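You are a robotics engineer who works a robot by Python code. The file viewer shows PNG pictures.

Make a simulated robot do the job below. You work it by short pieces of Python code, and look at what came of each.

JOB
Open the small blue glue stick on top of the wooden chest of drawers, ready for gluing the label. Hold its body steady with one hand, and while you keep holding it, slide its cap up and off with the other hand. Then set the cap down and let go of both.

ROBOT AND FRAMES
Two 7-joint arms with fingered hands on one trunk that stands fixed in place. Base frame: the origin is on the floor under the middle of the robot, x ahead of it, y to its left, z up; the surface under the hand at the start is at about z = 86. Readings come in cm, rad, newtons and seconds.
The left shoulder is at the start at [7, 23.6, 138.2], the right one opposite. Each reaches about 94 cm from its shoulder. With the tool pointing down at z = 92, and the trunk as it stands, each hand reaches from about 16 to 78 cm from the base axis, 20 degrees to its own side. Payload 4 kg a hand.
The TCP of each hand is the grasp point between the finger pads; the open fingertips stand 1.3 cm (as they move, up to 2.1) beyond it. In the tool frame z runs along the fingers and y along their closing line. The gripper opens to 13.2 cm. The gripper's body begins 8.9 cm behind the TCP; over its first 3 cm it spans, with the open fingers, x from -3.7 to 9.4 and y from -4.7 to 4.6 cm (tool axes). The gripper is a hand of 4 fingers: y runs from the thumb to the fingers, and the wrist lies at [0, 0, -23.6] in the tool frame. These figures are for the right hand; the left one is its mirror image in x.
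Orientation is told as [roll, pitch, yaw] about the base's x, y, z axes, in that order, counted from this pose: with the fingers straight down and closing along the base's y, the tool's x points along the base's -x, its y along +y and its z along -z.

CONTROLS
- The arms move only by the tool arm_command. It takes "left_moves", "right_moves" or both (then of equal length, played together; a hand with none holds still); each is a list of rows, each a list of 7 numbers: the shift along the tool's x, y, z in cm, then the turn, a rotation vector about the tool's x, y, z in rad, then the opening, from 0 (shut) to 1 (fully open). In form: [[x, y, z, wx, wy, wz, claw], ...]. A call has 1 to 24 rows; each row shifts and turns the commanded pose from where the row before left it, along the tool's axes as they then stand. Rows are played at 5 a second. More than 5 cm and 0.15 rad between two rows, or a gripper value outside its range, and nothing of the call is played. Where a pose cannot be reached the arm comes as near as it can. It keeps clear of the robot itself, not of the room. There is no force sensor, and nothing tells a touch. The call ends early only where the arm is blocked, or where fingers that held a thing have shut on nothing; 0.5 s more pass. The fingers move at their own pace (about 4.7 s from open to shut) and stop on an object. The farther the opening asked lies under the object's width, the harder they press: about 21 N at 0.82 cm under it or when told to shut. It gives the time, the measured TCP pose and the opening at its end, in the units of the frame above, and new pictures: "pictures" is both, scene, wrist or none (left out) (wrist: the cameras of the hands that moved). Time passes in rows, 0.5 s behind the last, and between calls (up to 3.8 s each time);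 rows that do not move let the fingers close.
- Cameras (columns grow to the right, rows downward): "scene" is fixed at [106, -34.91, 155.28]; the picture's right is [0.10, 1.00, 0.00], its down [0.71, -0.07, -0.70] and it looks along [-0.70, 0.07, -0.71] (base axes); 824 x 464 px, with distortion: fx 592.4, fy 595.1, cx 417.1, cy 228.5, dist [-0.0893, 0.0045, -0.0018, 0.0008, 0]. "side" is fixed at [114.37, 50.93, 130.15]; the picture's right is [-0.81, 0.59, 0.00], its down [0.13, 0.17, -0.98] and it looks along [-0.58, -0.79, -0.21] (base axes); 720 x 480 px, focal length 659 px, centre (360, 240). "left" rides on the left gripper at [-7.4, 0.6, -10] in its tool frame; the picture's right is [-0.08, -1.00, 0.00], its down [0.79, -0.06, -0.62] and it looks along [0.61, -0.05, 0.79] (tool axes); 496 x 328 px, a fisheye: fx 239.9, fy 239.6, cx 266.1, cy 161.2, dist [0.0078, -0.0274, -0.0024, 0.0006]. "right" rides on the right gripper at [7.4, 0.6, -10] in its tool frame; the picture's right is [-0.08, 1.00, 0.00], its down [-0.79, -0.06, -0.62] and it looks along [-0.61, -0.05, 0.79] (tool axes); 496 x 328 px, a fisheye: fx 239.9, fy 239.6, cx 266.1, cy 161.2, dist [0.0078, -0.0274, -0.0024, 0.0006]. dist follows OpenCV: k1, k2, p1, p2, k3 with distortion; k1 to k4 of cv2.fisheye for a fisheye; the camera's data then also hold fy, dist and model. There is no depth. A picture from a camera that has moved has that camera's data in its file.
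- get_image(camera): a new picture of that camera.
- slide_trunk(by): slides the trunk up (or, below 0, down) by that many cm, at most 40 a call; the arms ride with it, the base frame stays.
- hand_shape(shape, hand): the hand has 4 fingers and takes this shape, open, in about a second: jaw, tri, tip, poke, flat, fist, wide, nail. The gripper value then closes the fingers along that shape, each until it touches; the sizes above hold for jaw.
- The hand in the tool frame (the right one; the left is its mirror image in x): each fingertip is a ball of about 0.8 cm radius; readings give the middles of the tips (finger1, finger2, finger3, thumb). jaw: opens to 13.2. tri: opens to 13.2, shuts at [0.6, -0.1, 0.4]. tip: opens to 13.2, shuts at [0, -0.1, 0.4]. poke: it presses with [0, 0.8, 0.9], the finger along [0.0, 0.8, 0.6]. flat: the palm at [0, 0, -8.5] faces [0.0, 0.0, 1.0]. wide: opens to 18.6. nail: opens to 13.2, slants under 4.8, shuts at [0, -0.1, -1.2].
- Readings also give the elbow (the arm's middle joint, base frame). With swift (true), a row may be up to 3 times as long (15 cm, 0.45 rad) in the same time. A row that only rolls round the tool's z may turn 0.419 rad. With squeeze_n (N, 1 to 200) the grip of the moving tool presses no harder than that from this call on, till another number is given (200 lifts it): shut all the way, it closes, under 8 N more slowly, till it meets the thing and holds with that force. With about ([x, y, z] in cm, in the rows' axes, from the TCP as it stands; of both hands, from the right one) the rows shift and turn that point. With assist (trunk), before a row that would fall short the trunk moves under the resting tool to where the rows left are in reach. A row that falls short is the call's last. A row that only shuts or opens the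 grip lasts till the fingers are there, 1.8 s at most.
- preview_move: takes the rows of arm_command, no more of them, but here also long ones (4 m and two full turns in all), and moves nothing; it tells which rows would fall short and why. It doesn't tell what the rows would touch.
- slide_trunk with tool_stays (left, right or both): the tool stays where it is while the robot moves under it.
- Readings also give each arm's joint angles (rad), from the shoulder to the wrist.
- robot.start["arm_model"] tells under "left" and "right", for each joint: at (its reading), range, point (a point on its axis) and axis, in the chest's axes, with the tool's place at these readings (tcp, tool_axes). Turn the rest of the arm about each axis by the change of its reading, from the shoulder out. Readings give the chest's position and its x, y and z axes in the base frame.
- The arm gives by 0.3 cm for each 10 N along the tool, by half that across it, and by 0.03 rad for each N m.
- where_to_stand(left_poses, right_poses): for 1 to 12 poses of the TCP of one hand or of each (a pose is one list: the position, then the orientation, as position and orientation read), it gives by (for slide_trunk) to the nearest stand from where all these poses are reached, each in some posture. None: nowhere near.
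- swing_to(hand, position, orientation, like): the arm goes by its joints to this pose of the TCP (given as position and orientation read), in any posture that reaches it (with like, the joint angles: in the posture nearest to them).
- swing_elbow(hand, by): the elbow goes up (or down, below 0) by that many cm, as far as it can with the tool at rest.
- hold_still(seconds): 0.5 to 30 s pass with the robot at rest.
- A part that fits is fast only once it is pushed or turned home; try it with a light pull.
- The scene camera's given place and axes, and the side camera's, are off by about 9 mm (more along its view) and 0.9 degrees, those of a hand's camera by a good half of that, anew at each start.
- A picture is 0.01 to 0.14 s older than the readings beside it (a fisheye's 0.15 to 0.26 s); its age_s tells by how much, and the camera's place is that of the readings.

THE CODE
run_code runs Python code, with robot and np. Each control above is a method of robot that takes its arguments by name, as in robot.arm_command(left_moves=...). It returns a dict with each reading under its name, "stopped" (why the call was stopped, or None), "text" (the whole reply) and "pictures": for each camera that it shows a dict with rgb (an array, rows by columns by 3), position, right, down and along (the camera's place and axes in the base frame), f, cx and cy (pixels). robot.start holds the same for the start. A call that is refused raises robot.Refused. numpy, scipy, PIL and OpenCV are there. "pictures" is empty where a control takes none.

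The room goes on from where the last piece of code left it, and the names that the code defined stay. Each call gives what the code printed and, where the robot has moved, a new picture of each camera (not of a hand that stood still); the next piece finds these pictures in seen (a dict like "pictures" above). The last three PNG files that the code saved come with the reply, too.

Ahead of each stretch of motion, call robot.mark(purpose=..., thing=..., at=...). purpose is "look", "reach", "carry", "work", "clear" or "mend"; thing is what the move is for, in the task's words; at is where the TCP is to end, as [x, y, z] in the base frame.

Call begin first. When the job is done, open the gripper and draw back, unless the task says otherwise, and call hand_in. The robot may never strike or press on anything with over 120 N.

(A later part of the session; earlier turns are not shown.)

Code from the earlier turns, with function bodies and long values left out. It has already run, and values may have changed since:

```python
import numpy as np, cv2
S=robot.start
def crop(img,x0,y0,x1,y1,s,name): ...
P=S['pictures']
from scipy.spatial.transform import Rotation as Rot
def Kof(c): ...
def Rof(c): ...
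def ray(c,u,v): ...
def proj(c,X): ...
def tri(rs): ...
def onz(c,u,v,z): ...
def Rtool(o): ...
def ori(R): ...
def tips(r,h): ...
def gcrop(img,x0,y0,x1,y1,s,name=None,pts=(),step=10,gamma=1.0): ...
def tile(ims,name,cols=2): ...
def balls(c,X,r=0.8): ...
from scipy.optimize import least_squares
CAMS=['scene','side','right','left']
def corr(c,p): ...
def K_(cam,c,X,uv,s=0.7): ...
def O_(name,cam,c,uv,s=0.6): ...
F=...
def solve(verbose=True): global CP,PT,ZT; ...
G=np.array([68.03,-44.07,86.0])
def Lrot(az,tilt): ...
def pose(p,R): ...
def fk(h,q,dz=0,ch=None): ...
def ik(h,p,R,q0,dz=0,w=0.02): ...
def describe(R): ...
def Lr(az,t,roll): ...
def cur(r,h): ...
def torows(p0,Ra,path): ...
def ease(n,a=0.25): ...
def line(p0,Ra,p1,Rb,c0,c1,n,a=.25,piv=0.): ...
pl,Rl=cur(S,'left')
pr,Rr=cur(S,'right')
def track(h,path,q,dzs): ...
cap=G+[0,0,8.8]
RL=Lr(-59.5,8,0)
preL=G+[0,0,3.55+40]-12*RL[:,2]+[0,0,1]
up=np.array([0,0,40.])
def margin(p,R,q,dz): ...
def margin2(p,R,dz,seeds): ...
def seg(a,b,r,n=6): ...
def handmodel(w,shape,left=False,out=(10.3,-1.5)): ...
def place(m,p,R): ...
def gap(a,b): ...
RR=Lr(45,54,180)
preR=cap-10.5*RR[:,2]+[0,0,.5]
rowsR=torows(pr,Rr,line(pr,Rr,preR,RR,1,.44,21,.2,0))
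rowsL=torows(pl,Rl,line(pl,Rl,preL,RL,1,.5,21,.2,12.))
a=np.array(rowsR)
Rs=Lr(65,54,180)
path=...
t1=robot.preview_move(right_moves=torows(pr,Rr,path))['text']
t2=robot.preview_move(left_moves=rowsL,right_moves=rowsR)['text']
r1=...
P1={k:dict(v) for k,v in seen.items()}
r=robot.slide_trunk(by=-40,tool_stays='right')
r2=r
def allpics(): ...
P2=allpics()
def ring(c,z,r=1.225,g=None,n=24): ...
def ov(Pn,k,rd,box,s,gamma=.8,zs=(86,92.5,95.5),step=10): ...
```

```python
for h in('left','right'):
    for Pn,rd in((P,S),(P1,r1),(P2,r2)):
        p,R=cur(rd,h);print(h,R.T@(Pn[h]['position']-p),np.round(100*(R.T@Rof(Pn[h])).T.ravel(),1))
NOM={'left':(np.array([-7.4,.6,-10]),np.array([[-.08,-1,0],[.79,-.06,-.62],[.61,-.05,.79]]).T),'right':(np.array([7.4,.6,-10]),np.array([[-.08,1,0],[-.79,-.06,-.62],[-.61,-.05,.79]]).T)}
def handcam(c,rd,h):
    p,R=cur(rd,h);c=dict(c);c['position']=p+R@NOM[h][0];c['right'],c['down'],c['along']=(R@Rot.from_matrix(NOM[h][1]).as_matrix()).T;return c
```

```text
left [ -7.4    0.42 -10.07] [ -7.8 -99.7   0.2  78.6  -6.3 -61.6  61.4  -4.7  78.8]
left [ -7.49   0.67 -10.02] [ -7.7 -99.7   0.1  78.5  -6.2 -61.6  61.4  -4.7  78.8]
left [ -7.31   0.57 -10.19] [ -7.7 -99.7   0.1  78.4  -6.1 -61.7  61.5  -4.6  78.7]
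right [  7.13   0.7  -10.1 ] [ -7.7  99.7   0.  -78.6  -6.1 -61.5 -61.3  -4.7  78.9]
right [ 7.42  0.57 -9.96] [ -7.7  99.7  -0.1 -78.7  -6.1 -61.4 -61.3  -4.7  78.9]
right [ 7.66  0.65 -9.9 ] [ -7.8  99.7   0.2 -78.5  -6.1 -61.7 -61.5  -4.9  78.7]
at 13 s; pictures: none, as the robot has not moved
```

```python
NOM={'left':(np.array([-7.4,.6,-10]),np.array([[-.077,-.997,0],[.785,-.061,-.616],[.614,-.047,.788]]).T),'right':(np.array([7.4,.6,-10]),np.array([[-.077,.997,0],[-.785,-.061,-.616],[-.614,-.047,.788]]).T)}
POSE={}
def addpose(key,h,rd,c=None):
    p,R=cur(rd,h)
    if c is not None: p=(p+c['position']-R@NOM[h][0])/2
    POSE[key,h]=(p,R)
for key,Pn,rd in((0,P,S),(2,P2,r2)):
    for h in('left','right'): addpose(key,h,rd,Pn[h])
RD={0:S,2:r2}
KN=[];OBS=[]   # KN: (cam,key,hand,idx,uv,s)
for h,i,uv in(('right',3,(173.3,116.3)),('right',2,(298,118.2)),('left',3,(573.3,157.2)),('left',0,(701.4,161.4)),('left',1,(693.3,148.7)),('left',2,(685.8,137))): KN.append(('scene',0,h,i,uv,.8))
for h,i,uv in(('right',3,(306.6,171.2)),('right',2,(340,180.3)),('right',1,(350.6,179.3)),('right',0,(361,178.4)),('left',3,(440.5,240.3)),('left',0,(514.6,266.5)),('left',1,(528,263.5)),('left',2,(541,260.8))): KN.append(('side',0,h,i,uv,.8))
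for i,uv in enumerate(((392,98.7),(384.8,136.3),(377.5,167),(131,152.8))): KN.append(('right',0,'right',i,uv,1.5))
for i,uv in enumerate(((129,108.3),(137,144.6),(145.7,176.2),(395,163))): KN.append(('left',0,'left',i,uv,1.5))
for i,uv in enumerate(((189,108.5),(192.5,148.7),(196,180.5),(345.5,159))): KN.append(('left',2,'left',i,uv,1.5))
for i,uv in((1,(323.5,139.5)),(3,(184,149.5))): KN.append(('right',2,'right',i,uv,1.5))
for h,i,uv in(('right',0,(196,235)),('right',2,(204.8,245)),('right',1,(234,250)),('right',3,(277.5,251.8)),('left',0,(292.7,329.7)),('left',1,(294.7,344.6)),('left',2,(296.7,358.7))): KN.append(('side',2,h,i,uv,.7))
for h,i,uv in(('right',3,(305.5,265.7)),('left',3,(389,301.7)),('left',0,(424.6,337.3))): KN.append(('scene',2,h,i,uv,.8))
for n,d in F.items():
    for cam,uv in d.items(): OBS.append((n,cam,0,uv,1.2 if n=='pink' else .6))
OBS+=[('top','left',2,(269,31.8),.6),('p_bot','left',2,(261,120.7),.7),('top','right',2,(259.8,80.3),.6),('p_bot','right',2,(263.8,102.3),.8),('p_c1','right',2,(193,49.5),.7)]
def camat(cam,key,cp,off=None):
    c=dict(P[cam])
    if cam in NOM:
        p,R=POSE[key,cam];p=p+(off[key,cam] if off else 0);c['position']=p+R@NOM[cam][0];c['right'],c['down'],c['along']=(R@NOM[cam][1]).T
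    return corr(c,cp[cam])
def solve2():
    global CP,PT,ZT,OFF
    names=sorted({o[0] for o in OBS});keys=list(POSE);n0=25+3*len(keys)
    x0=np.concatenate([CP[c] for c in CAMS]+[[86],np.zeros(3*len(keys))]+[PT[n] for n in names])
    def un(x): return {c:x[6*i:6*i+6] for i,c in enumerate(CAMS)},{k:x[25+3*i:28+3*i] for i,k in enumerate(keys)},{n:x[n0+3*i:n0+3+3*i] for i,n in enumerate(names)}
    def f(x):
        cp,off,pt=un(x);r=[];cc={}
        def cam_(c,k):
            if (c,k) not in cc: cc[c,k]=camat(c,k,cp,off)
            return cc[c,k]
        for cam,k,h,i,uv,s in KN:
            p,R=POSE[k,h];r+=list((proj(cam_(cam,k),p+off[k,h]+R@RD[k][h+'_fingertips'][i])[0]-uv)/s)
        for n,cam,k,uv,s in OBS: r+=list((proj(cam_(cam,k),pt[n])[0]-uv)/s)
        for c in CAMS: r+=list(cp[c]/((1 if c in('scene','side') else .55)*np.array([.9,.9,1.4,.016,.016,.016])))
        for k in keys: r+=list(off[k]/.08)
        r+=[(pt[n][2]-x[24])/.05 for n in names if n.startswith('p_')]+list((pt['top']-pt['p_bot'])[:2]/.03)+[x[24]-86]
        return np.array(r)
    s=least_squares(f,x0,loss='soft_l1',x_scale='jac');CP,OFF,PT=un(s.x);ZT=s.x[24]
    r=s.fun[:2*(len(KN)+len(OBS))].reshape(-1,2);print('rms',np.sqrt((r**2).mean()),'ZT',ZT,PT['top'],PT['p_bot'],PT['p_c1'],OFF)
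    for c in CAMS: print(c,CP[c][:3],np.degrees(CP[c][3:]))
    for k,e in zip(KN+OBS,r):
        if np.abs(e).max()>1.8: print('  big',k,e)
solve2()
G=np.r_[PT['top'][:2],ZT]
pl,Rl=cur(r2,'left')
gl=G+[0,0,3.6]
for so in(.5,.2,-.1,-.4,-.7):
    print(so,robot.preview_move(left_moves=torows(pl,Rl,line(pl,Rl,gl-so*RL[:,2],RL,.5,.5,10)))['text'])
```

```text
rms 0.45733471035192297 ZT 86.16123533610426 [ 68.17 -43.93  95.66] [ 68.17 -43.93  86.15] [ 67.7  -30.99  86.1 ] {(0, 'left'): array([-0.  ,  0.07,  0.01]), (0, 'right'): array([-0.  , -0.  , -0.03]), (2, 'left'): array([ 0.05, -0.02,  0.04]), (2, 'right'): array([-0.03, -0.03, -0.02])}
scene [-1.13 -0.16  1.14] [-0.84 -0.86  0.33]
side [0.04 0.06 1.14] [-0.34 -0.   -0.37]
right [0.6  0.44 0.15] [0.47 0.27 0.14]
left [-0.15 -0.08  0.3 ] [ 0.63  0.26 -0.28]
  big ('p_c1', 'side', 0, (288, 389.5), 0.6) [-0.36 -1.85]
0.5 every row is in reach
left fingertips at the last pose, as now bent (base frame): [[71.9, -42.1, 91.9], [71.7, -41.8, 89.7], [71.5, -41.5, 87.4], [64.4, -46.0, 89.7]]
0.2 every row is in reach
left fingertips at the last pose, as now bent (base frame): [[72.0, -42.4, 91.9], [71.9, -42.1, 89.6], [71.7, -41.8, 87.3], [64.6, -46.3, 89.6]]
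-0.1 every row is in reach
left fingertips at the last pose, as now bent (base frame): [[72.2, -42.6, 91.9], [72.0, -42.3, 89.6], [71.8, -42.1, 87.3], [64.7, -46.5, 89.6]]
-0.4 every row is in reach
left fingertips at the last pose, as now bent (base frame): [[72.3, -42.9, 91.8], [72.2, -42.6, 89.5], [72.0, -42.3, 87.3], [64.9, -46.8, 89.5]]
-0.7 left hand would fall short: row 10 (row 10: joint 2, 7 at its end (1 is at the shoulder); short by 0.5 cm and 0.0 rad; no clear posture reaches the last pose from here; with assist the robot looks for a place from which the rows are in reach)
left fingertips at the last pose, as now bent (base frame): [[72.4, -43.1, 91.8], [72.3, -42.8, 89.5], [72.1, -42.5, 87.2], [65.0, -47.0, 89.5]]
at 13 s; pictures: scene, side
```

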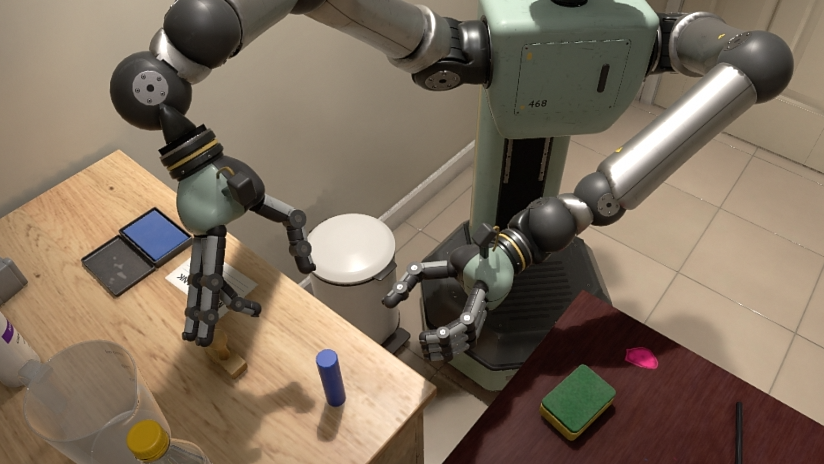

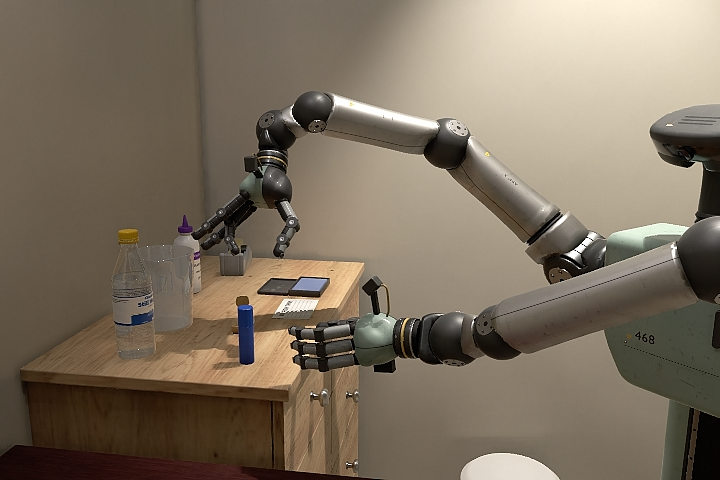

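```python
gl=G+[0,0,3.6]+.12*RL[:,1]-.4*RL[:,2]
p0=POSE[2,'left'][0]+OFF[2,'left']
robot.mark(purpose='reach',thing='body of the glue stick',at=[float(v) for v in gl])
r=robot.arm_command(left_moves=torows(p0,RL,line(p0,RL,gl,RL,.5,.33,11,.3)));print(r['text'],gl);r3=r
P3=allpics()
for h in('left','right'): addpose(3,h,r3,P3[h])
RD[3]=r3
def tipsk(k,h): p,R=POSE[k,h];return p+np.array(RD[k][h+'_fingertips'])@R.T
def ov2(Pn,cam,k,box,s,gamma=.8,zs=(86.15,92.65,95.65),step=10,g=None):
    c=camat(cam,k,CP);pts=[p for z in zs for p in ring(c,z,g=g)]+list(balls(c,np.vstack([tipsk(k,'left'),tipsk(k,'right')])))
    return gcrop(Pn[cam]['rgb'],*box,s,pts=pts,gamma=gamma,step=step)
print(tipsk(3,'left'))
ov2(P3,'left',3,(160,15,380,235),5).save('a.png')
ov2(P3,'right',3,(180,35,340,165),7).save('b.png')
tile([ov2(P3,'side',3,(210,280,330,390),8),ov2(P3,'scene',3,(290,320,410,430),8)],'c.png')
```

```text
time: 15.6
left_position: [68.02, -43.49, 89.66]
left_orientation: [-0.008, -1.429, -1.034]
left_width: 4.39
left_shape: jaw
left_fingertips: [[-2.36, 3.12, 0.48], [0.01, 3.12, 0.56], [2.31, 3.12, 0.46], [0.01, -3.13, 0.42]]
left_joint angles: [1.663, -0.403, -1.963, 0.768, 0.059, -0.098, -2.758]
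left_elbow: [37.92, 7.16, 99.84]
right_position: [63.63, -48.49, 103.88]
right_orientation: [0.001, 0.626, -2.357]
right_width: 5.9
right_shape: tip
right_fingertips: [[2.27, 10.05, -0.97], [0.03, 3.82, 0.52], [-2.24, 10.07, -1.02], [-0.08, -3.93, 0.4]]
right_joint angles: [-0.476, 2.421, 0.309, 0.995, -0.876, 1.22, 2.829]
right_elbow: [21.85, -45.56, 120.87]
left joints allow a turn about the tool's z of: [0.175, -6.283]
trunk travel left (down, up): [-46.1, 47.9]
chest position: [0.4, -0.37, 98.24]
chest axes: [[1.0, 0.0, -0.0037], [0.0, 1.0, 0.0027], [0.0037, -0.0027, 1.0]] [ 68.07 -43.53  89.82]
[[ 71.14 -42.64  91.92]
 [ 71.01 -42.42  89.56]
 [ 70.8  -42.05  87.3 ]
 [ 65.55 -45.45  89.59]]
at 16 s; pictures: scene, left, side, a.png, b.png, c.png
```

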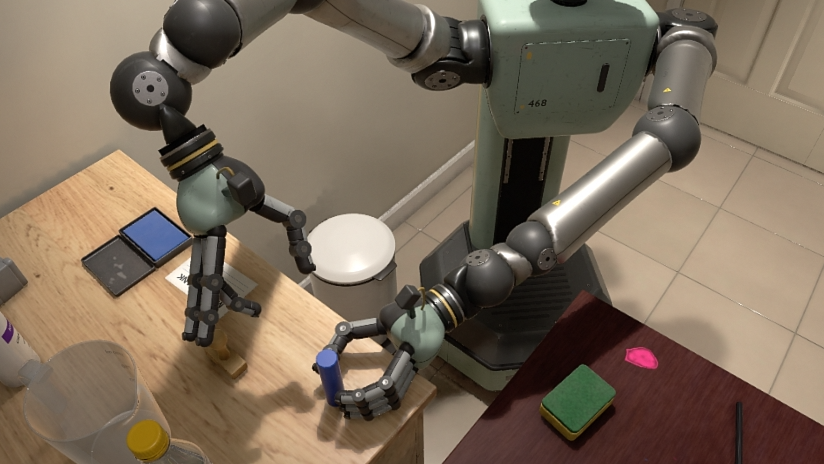

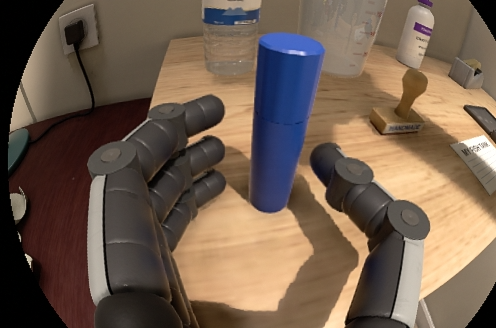

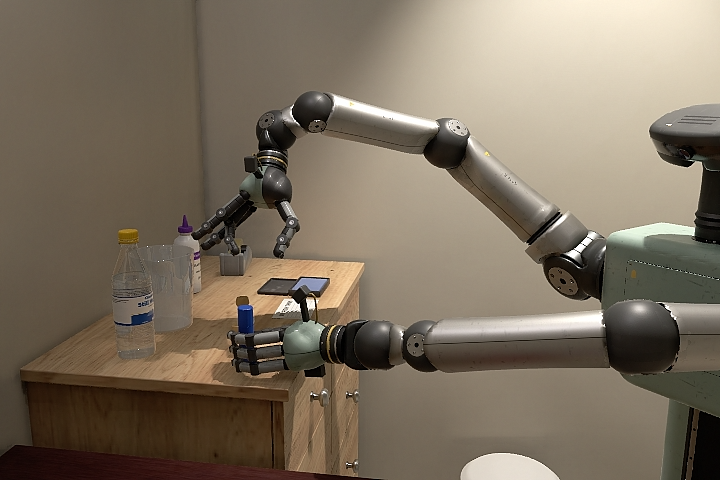

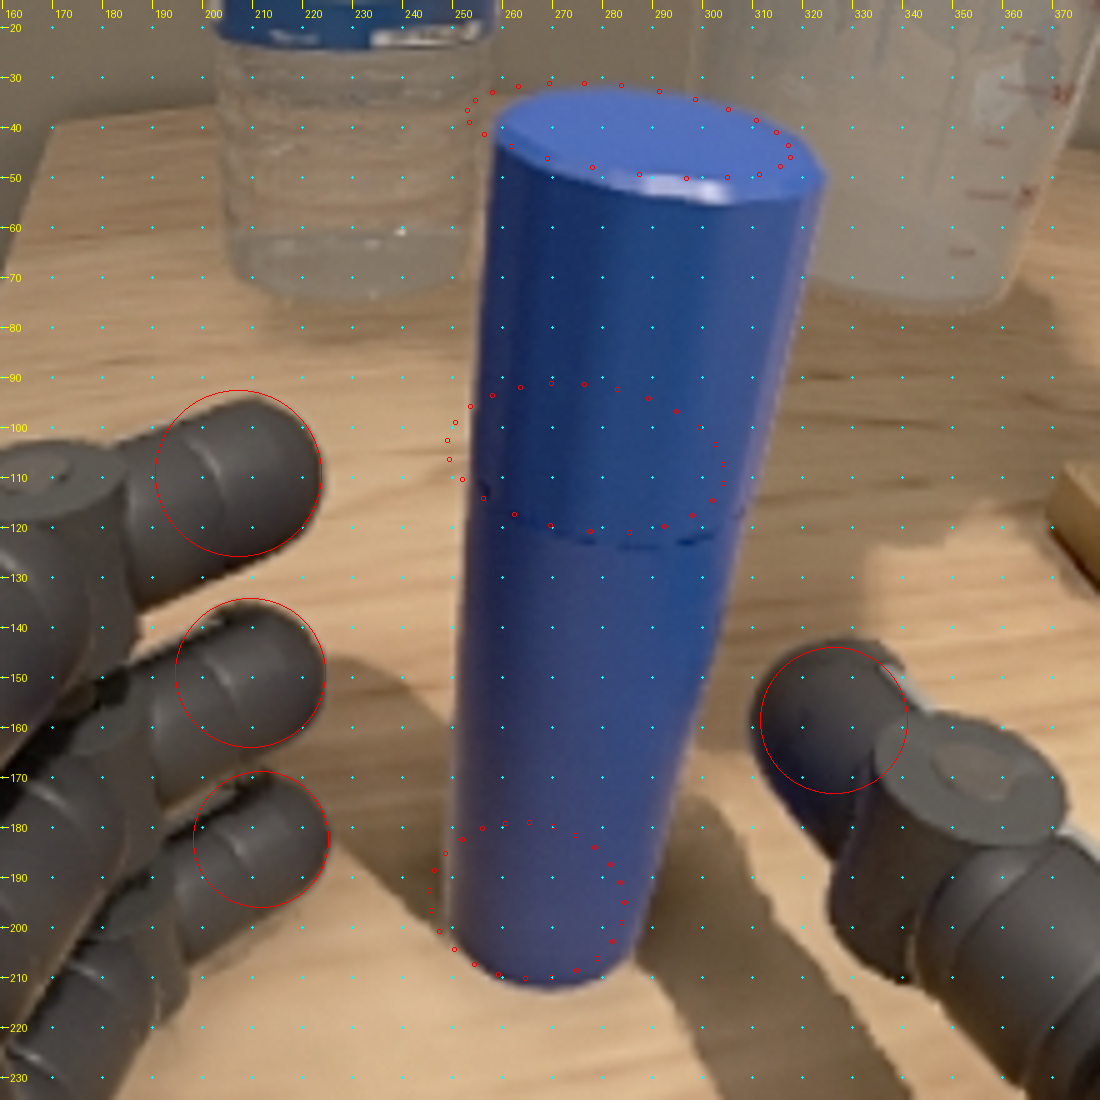

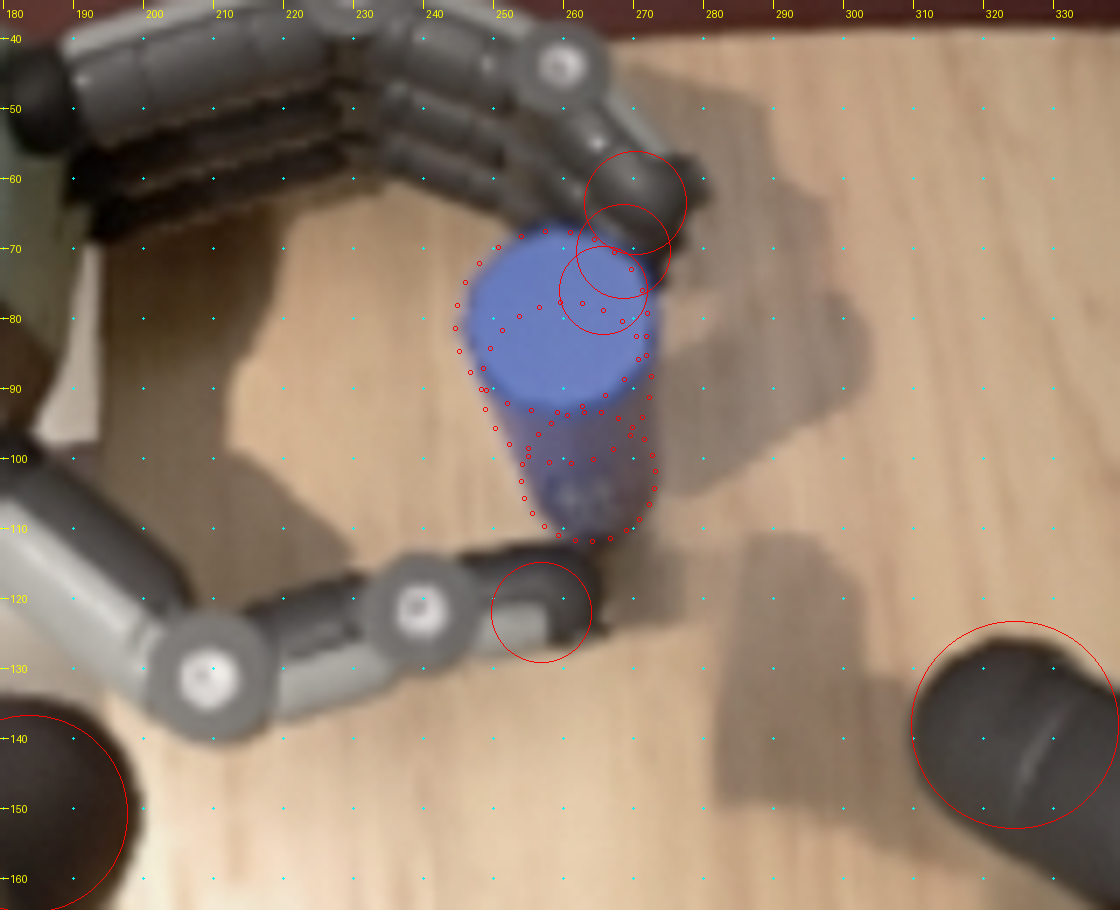

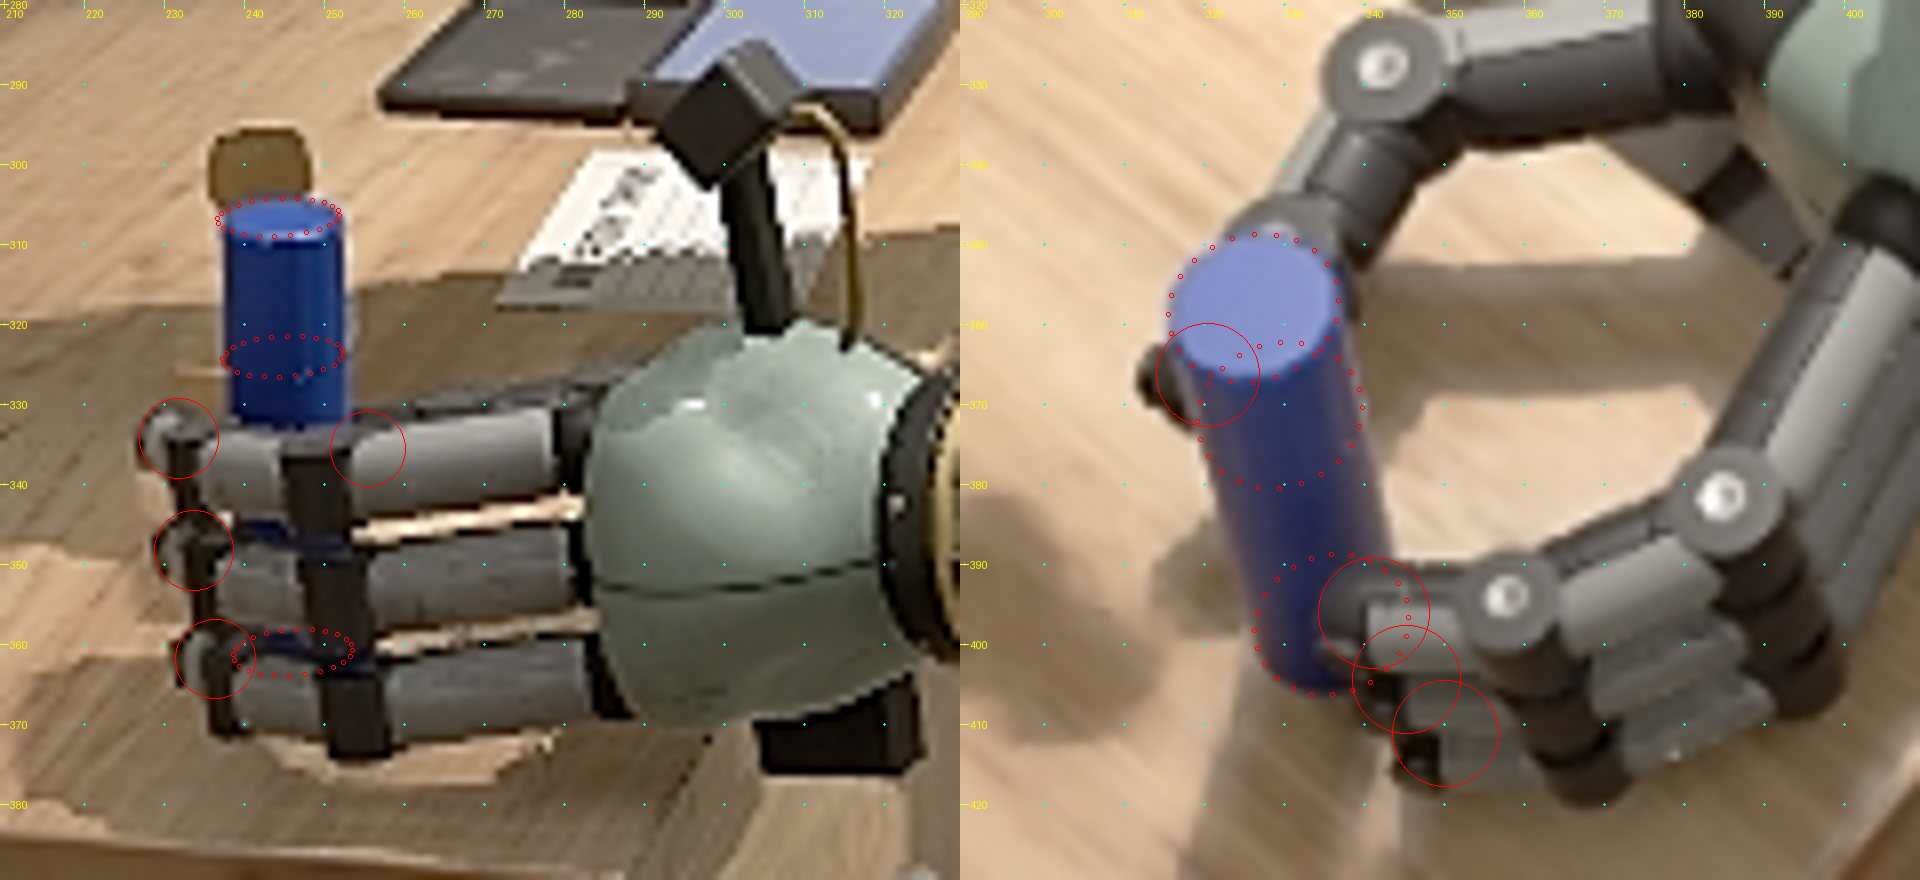

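```python
robot.mark(purpose='reach',thing='body of the glue stick',at=[float(v) for v in gl-.22*RL[:,1]])
r=robot.arm_command(left_moves=[[0,-.12,0,0,0,0,.28],[0,-.1,0,0,0,0,.23],[0,0,0,0,0,0,0],[0,0,0,0,0,0,0]]);print(r['text']);r4=r
def snap(k,rd):
    Pn=allpics();RD[k]=rd
    for h in('left','right'): addpose(k,h,rd,Pn[h])
    return Pn
P4=snap(4,r4)
print(tipsk(4,'left'))
ov2(P4,'left',4,(160,15,380,235),5).save('a.png')
ov2(P4,'right',4,(180,35,340,165),7).save('b.png')
tile([ov2(P4,'side',4,(210,280,330,390),8),ov2(P4,'scene',4,(290,320,410,430),8)],'c.png')
```

```text
time: 17.7
left_position: [67.79, -43.84, 89.63]
left_orientation: [-0.01, -1.431, -1.034]
left_width: 1.99
left_shape: jaw
left_fingertips: [[-2.3, 1.56, 0.45], [0.03, 1.56, 0.52], [2.25, 1.74, 0.48], [0.04, -1.95, 0.29]]
left_joint angles: [1.665, -0.403, -1.963, 0.777, 0.059, -0.105, -2.756]
left_elbow: [37.79, 7.1, 99.97]
right_position: [63.64, -48.49, 103.88]
right_orientation: [0.001, 0.626, -2.357]
right_width: 5.9
right_shape: tip
right_fingertips: [[2.27, 10.05, -0.97], [0.03, 3.82, 0.52], [-2.24, 10.07, -1.02], [-0.08, -3.93, 0.4]]
right_joint angles: [-0.476, 2.421, 0.309, 0.995, -0.876, 1.222, 2.829]
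right_elbow: [21.85, -45.56, 120.87]
left joints allow a turn about the tool's z of: [0.175, -6.283]
trunk travel left (down, up): [-46.1, 47.9]
chest position: [0.41, -0.37, 98.24]
chest axes: [[1.0, 0.0, -0.0038], [0.0, 1.0, 0.0027], [0.0038, -0.0027, 1.0]]
[[ 69.55 -43.7   91.85]
 [ 69.42 -43.49  89.53]
 [ 69.39 -43.09  87.34]
 [ 66.27 -45.05  89.56]]
at 18 s; pictures: scene, left, side, a.png, b.png, c.png
```

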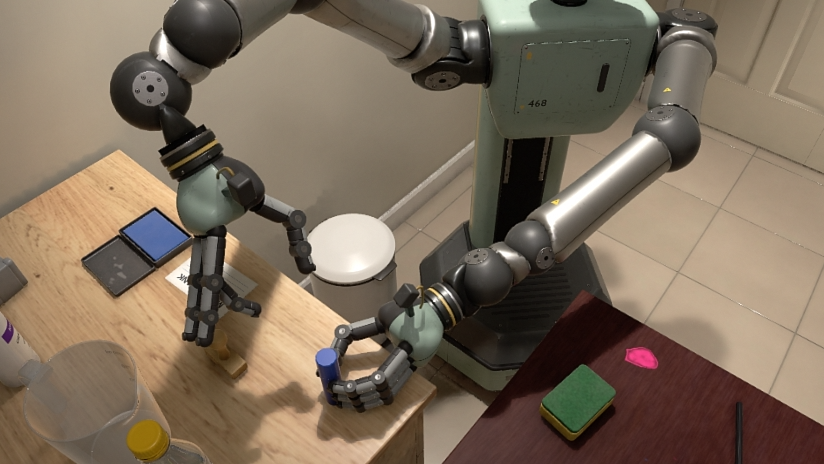

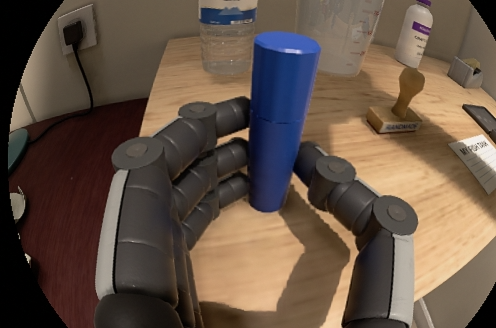

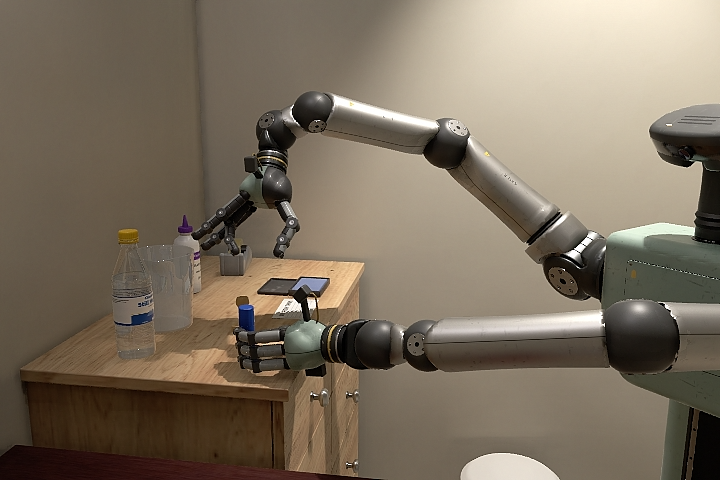

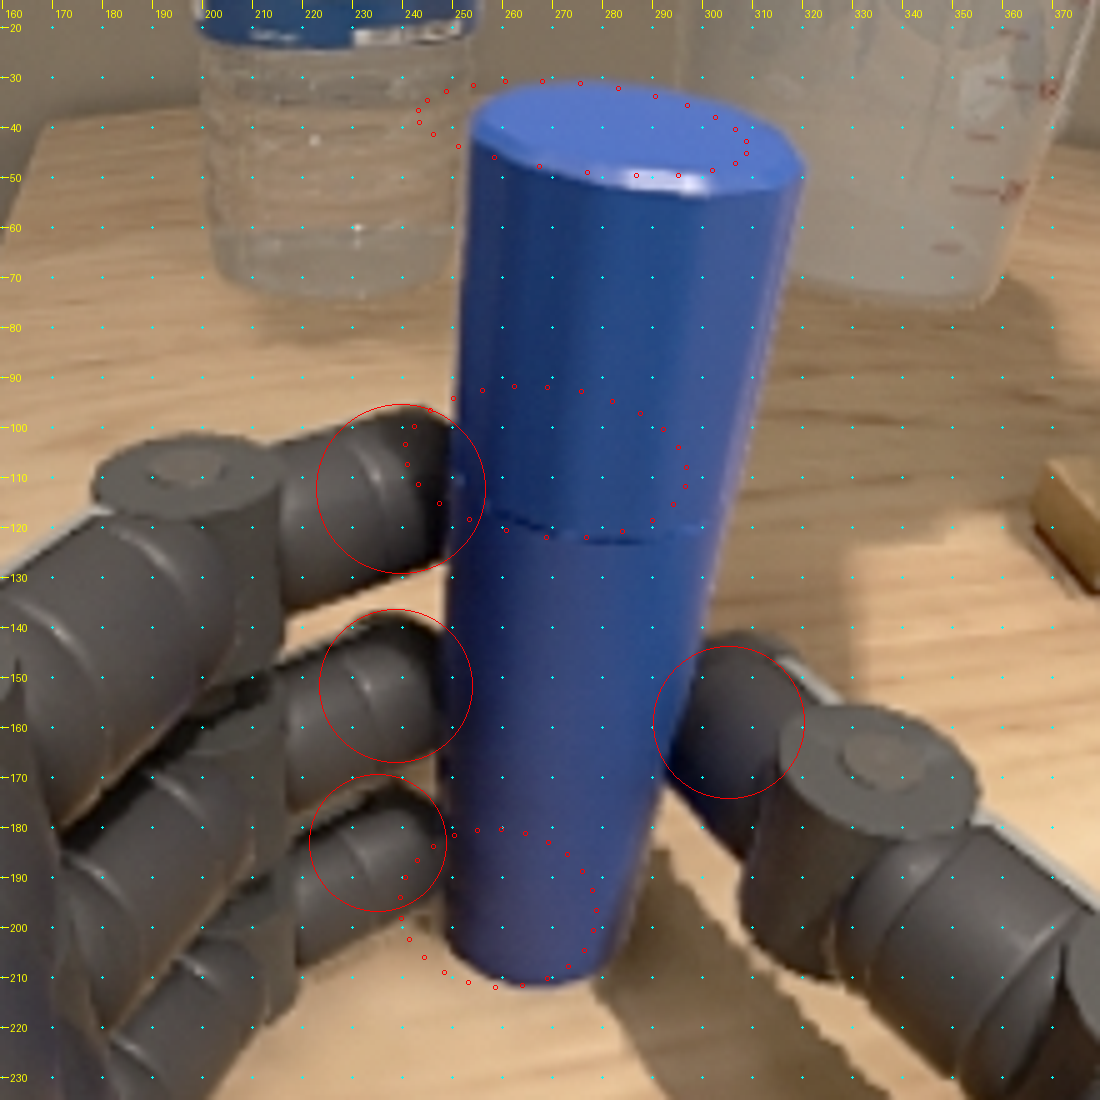

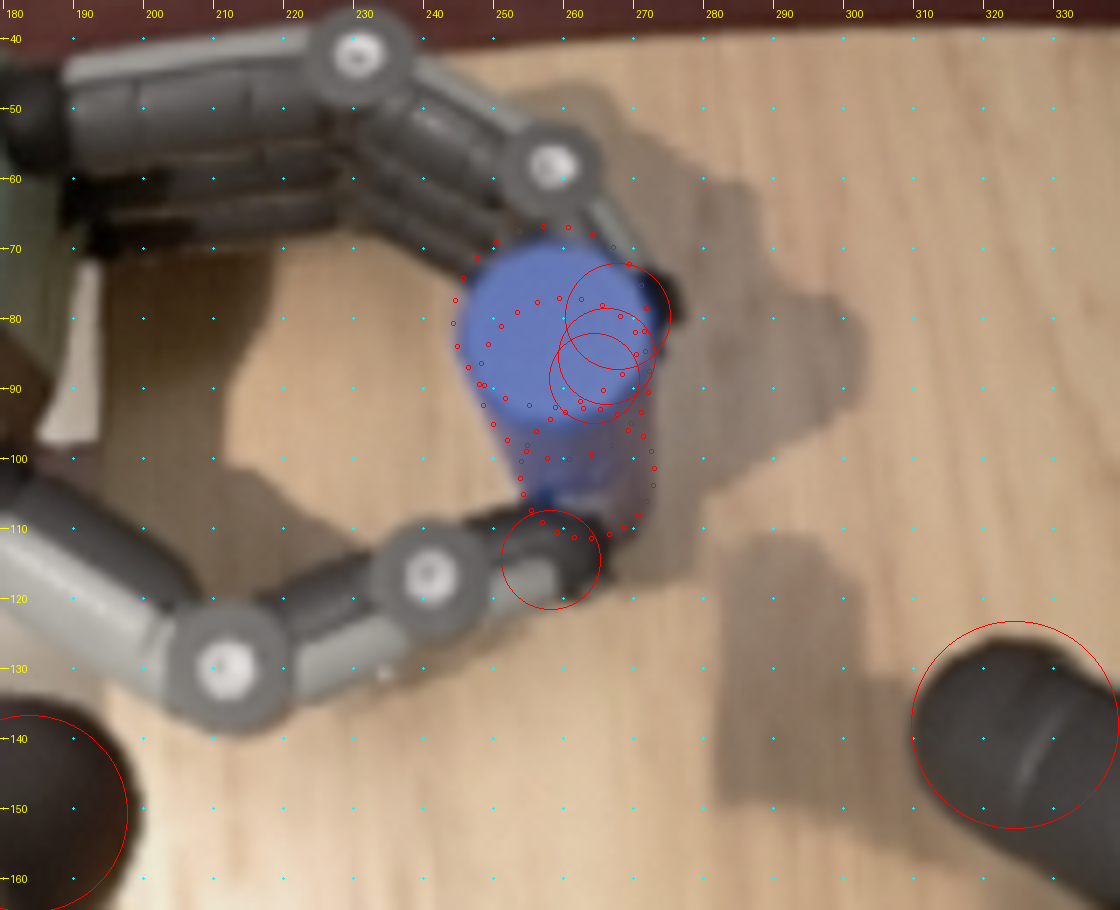

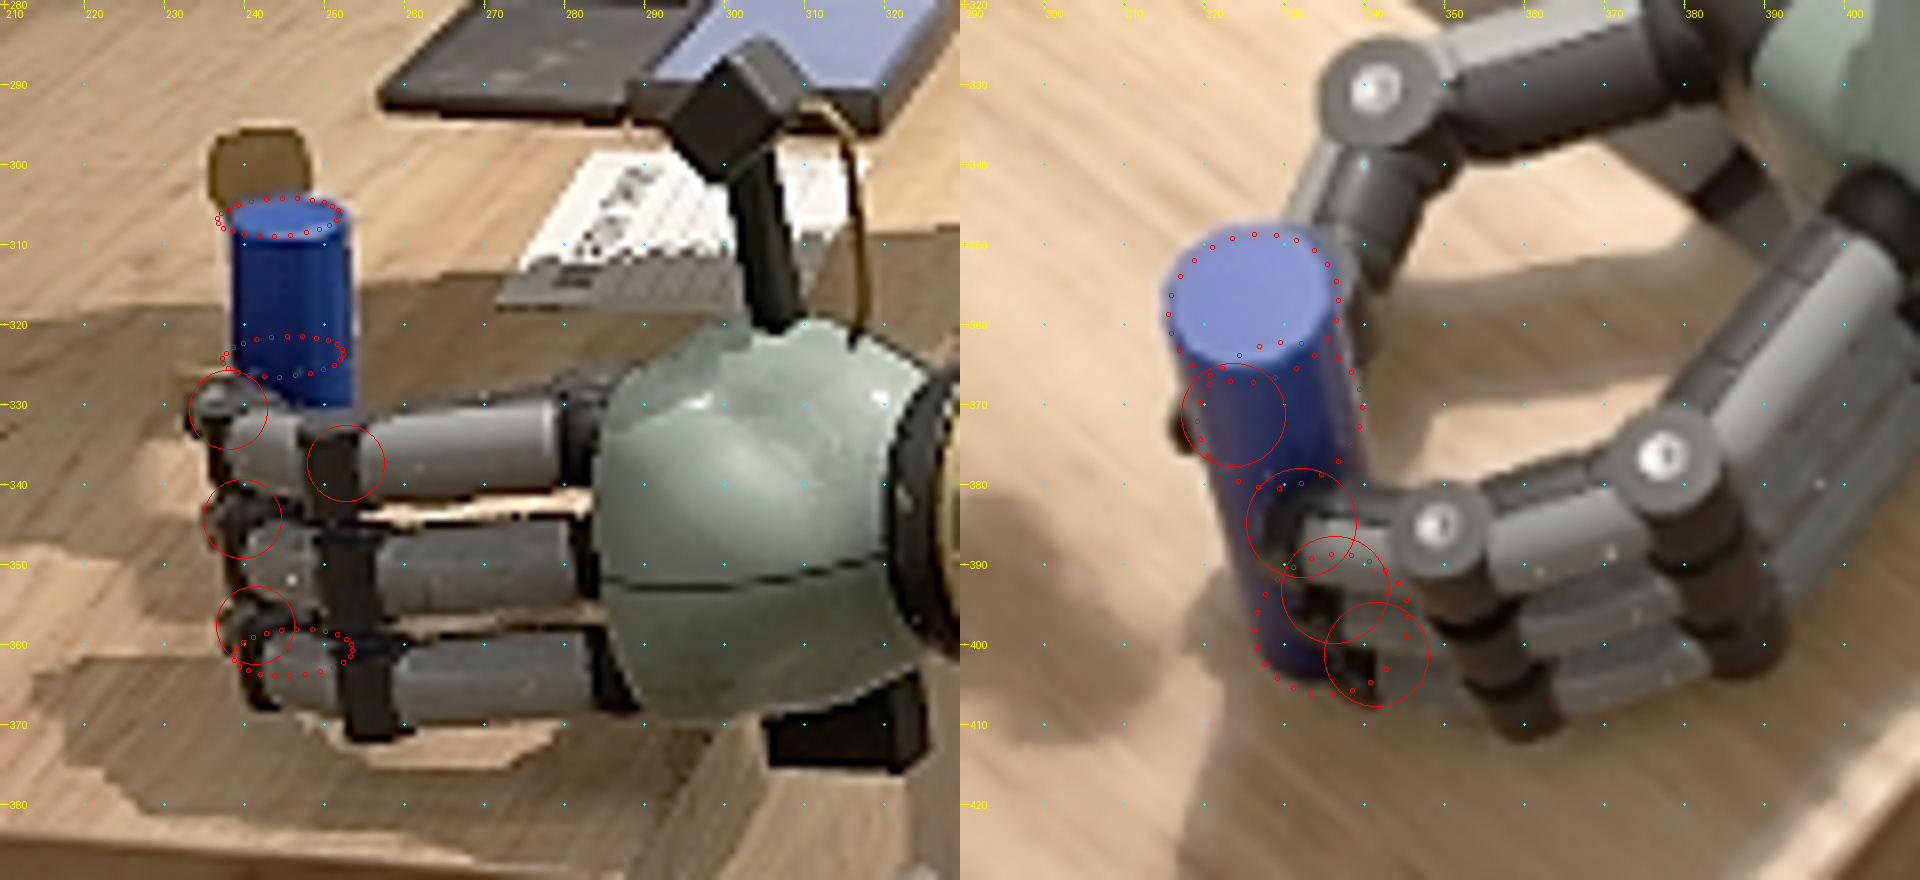

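```python
pr=np.mean([POSE[k,'right'][0] for k in(2,3,4)],0);POSE[4,'right']=(pr,POSE[4,'right'][1]);Rr=POSE[4,'right'][1]
a=onz(camat('right',4,CP),259.3,82.2,95.65);b=onz(camat('scene',4,CP),325.6,356.3,95.65);c=tri([ray(camat('right',4,CP),259.3,82.2),ray(camat('scene',4,CP),325.6,356.3),ray(camat('side',4,CP),245.8,306.8),ray(camat('left',4,CP),287,41.5)])
print(pr,a,b,c)
G2=np.r_[((a+b)/2)[:2],86.15]
PIN=np.array([0,-.13,.45])
gr=np.r_[G2[:2],94.1]-RR@PIN;print(gr)
rows=torows(pr,RR,line(pr,RR,gr,RR,.44,.33,10,.3))
t=robot.preview_move(right_moves=rows)['text'];print(t)
if t.startswith('every') and np.linalg.norm(a-b)<.4:
    robot.mark(purpose='reach',thing='cap of the glue stick',at=[float(v) for v in gr])
    r=robot.arm_command(right_moves=rows);print(r['text']);r5=r
    P5=snap(5,r5);print(tipsk(5,'right'))
    ov2(P5,'left',5,(170,0,390,200),5,g=G2).save('a.png')
    ov2(P5,'right',5,(170,80,350,210),7,g=G2).save('b.png')
    tile([ov2(P5,'side',5,(190,260,310,370),8,g=G2),ov2(P5,'scene',5,(265,300,385,410),8,g=G2)],'c.png')
```

```text
[ 63.65 -48.29 103.97] [ 68.08 -44.11  95.65] [ 67.95 -44.    95.65] (array([ 67.92, -44.06,  95.58]), [np.float64(0.17), np.float64(0.05), np.float64(0.07), np.float64(0.12)])
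[ 67.92 -44.33  94.46]
every row is in reach
right fingertips at the last pose, as now bent (base frame): [[75.9, -50.7, 96.5], [70.7, -46.9, 94.0], [73.3, -53.3, 93.8], [65.3, -41.5, 94.1]]
time: 20.0
left_position: [67.79, -43.84, 89.63]
left_orientation: [-0.008, -1.431, -1.035]
left_width: 1.99
left_shape: jaw
left_fingertips: [[-2.3, 1.56, 0.45], [0.03, 1.56, 0.52], [2.25, 1.74, 0.48], [0.04, -1.95, 0.29]]
left_joint angles: [1.665, -0.403, -1.963, 0.777, 0.059, -0.106, -2.756]
left_elbow: [37.78, 7.39, 100.0]
right_position: [67.96, -44.46, 94.35]
right_orientation: [0.001, 0.626, -2.357]
right_width: 4.41
right_shape: tip
right_fingertips: [[2.27, 10.05, -0.97], [-0.08, 3.0, 0.54], [-2.24, 10.07, -1.02], [-0.01, -3.12, 0.34]]
right_joint angles: [-0.712, 2.292, 0.663, 1.091, -0.962, 0.904, 2.806]
right_elbow: [24.83, -48.34, 114.97]
right joints allow a turn about the tool's z of: [0.524, -6.283]
trunk travel left (down, up): [-46.1, 47.9]
chest position: [0.43, -0.37, 98.26]
chest axes: [[1.0, 0.0, -0.0039], [0.0, 1.0, 0.0028], [0.0039, -0.0028, 1.0]]
[[ 75.99 -50.65  96.46]
 [ 70.29 -46.38  93.85]
 [ 73.4  -53.26  93.86]
 [ 65.93 -42.09  94.05]]
at 20 s; pictures: scene, right, side, a.png, b.png, c.png
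```

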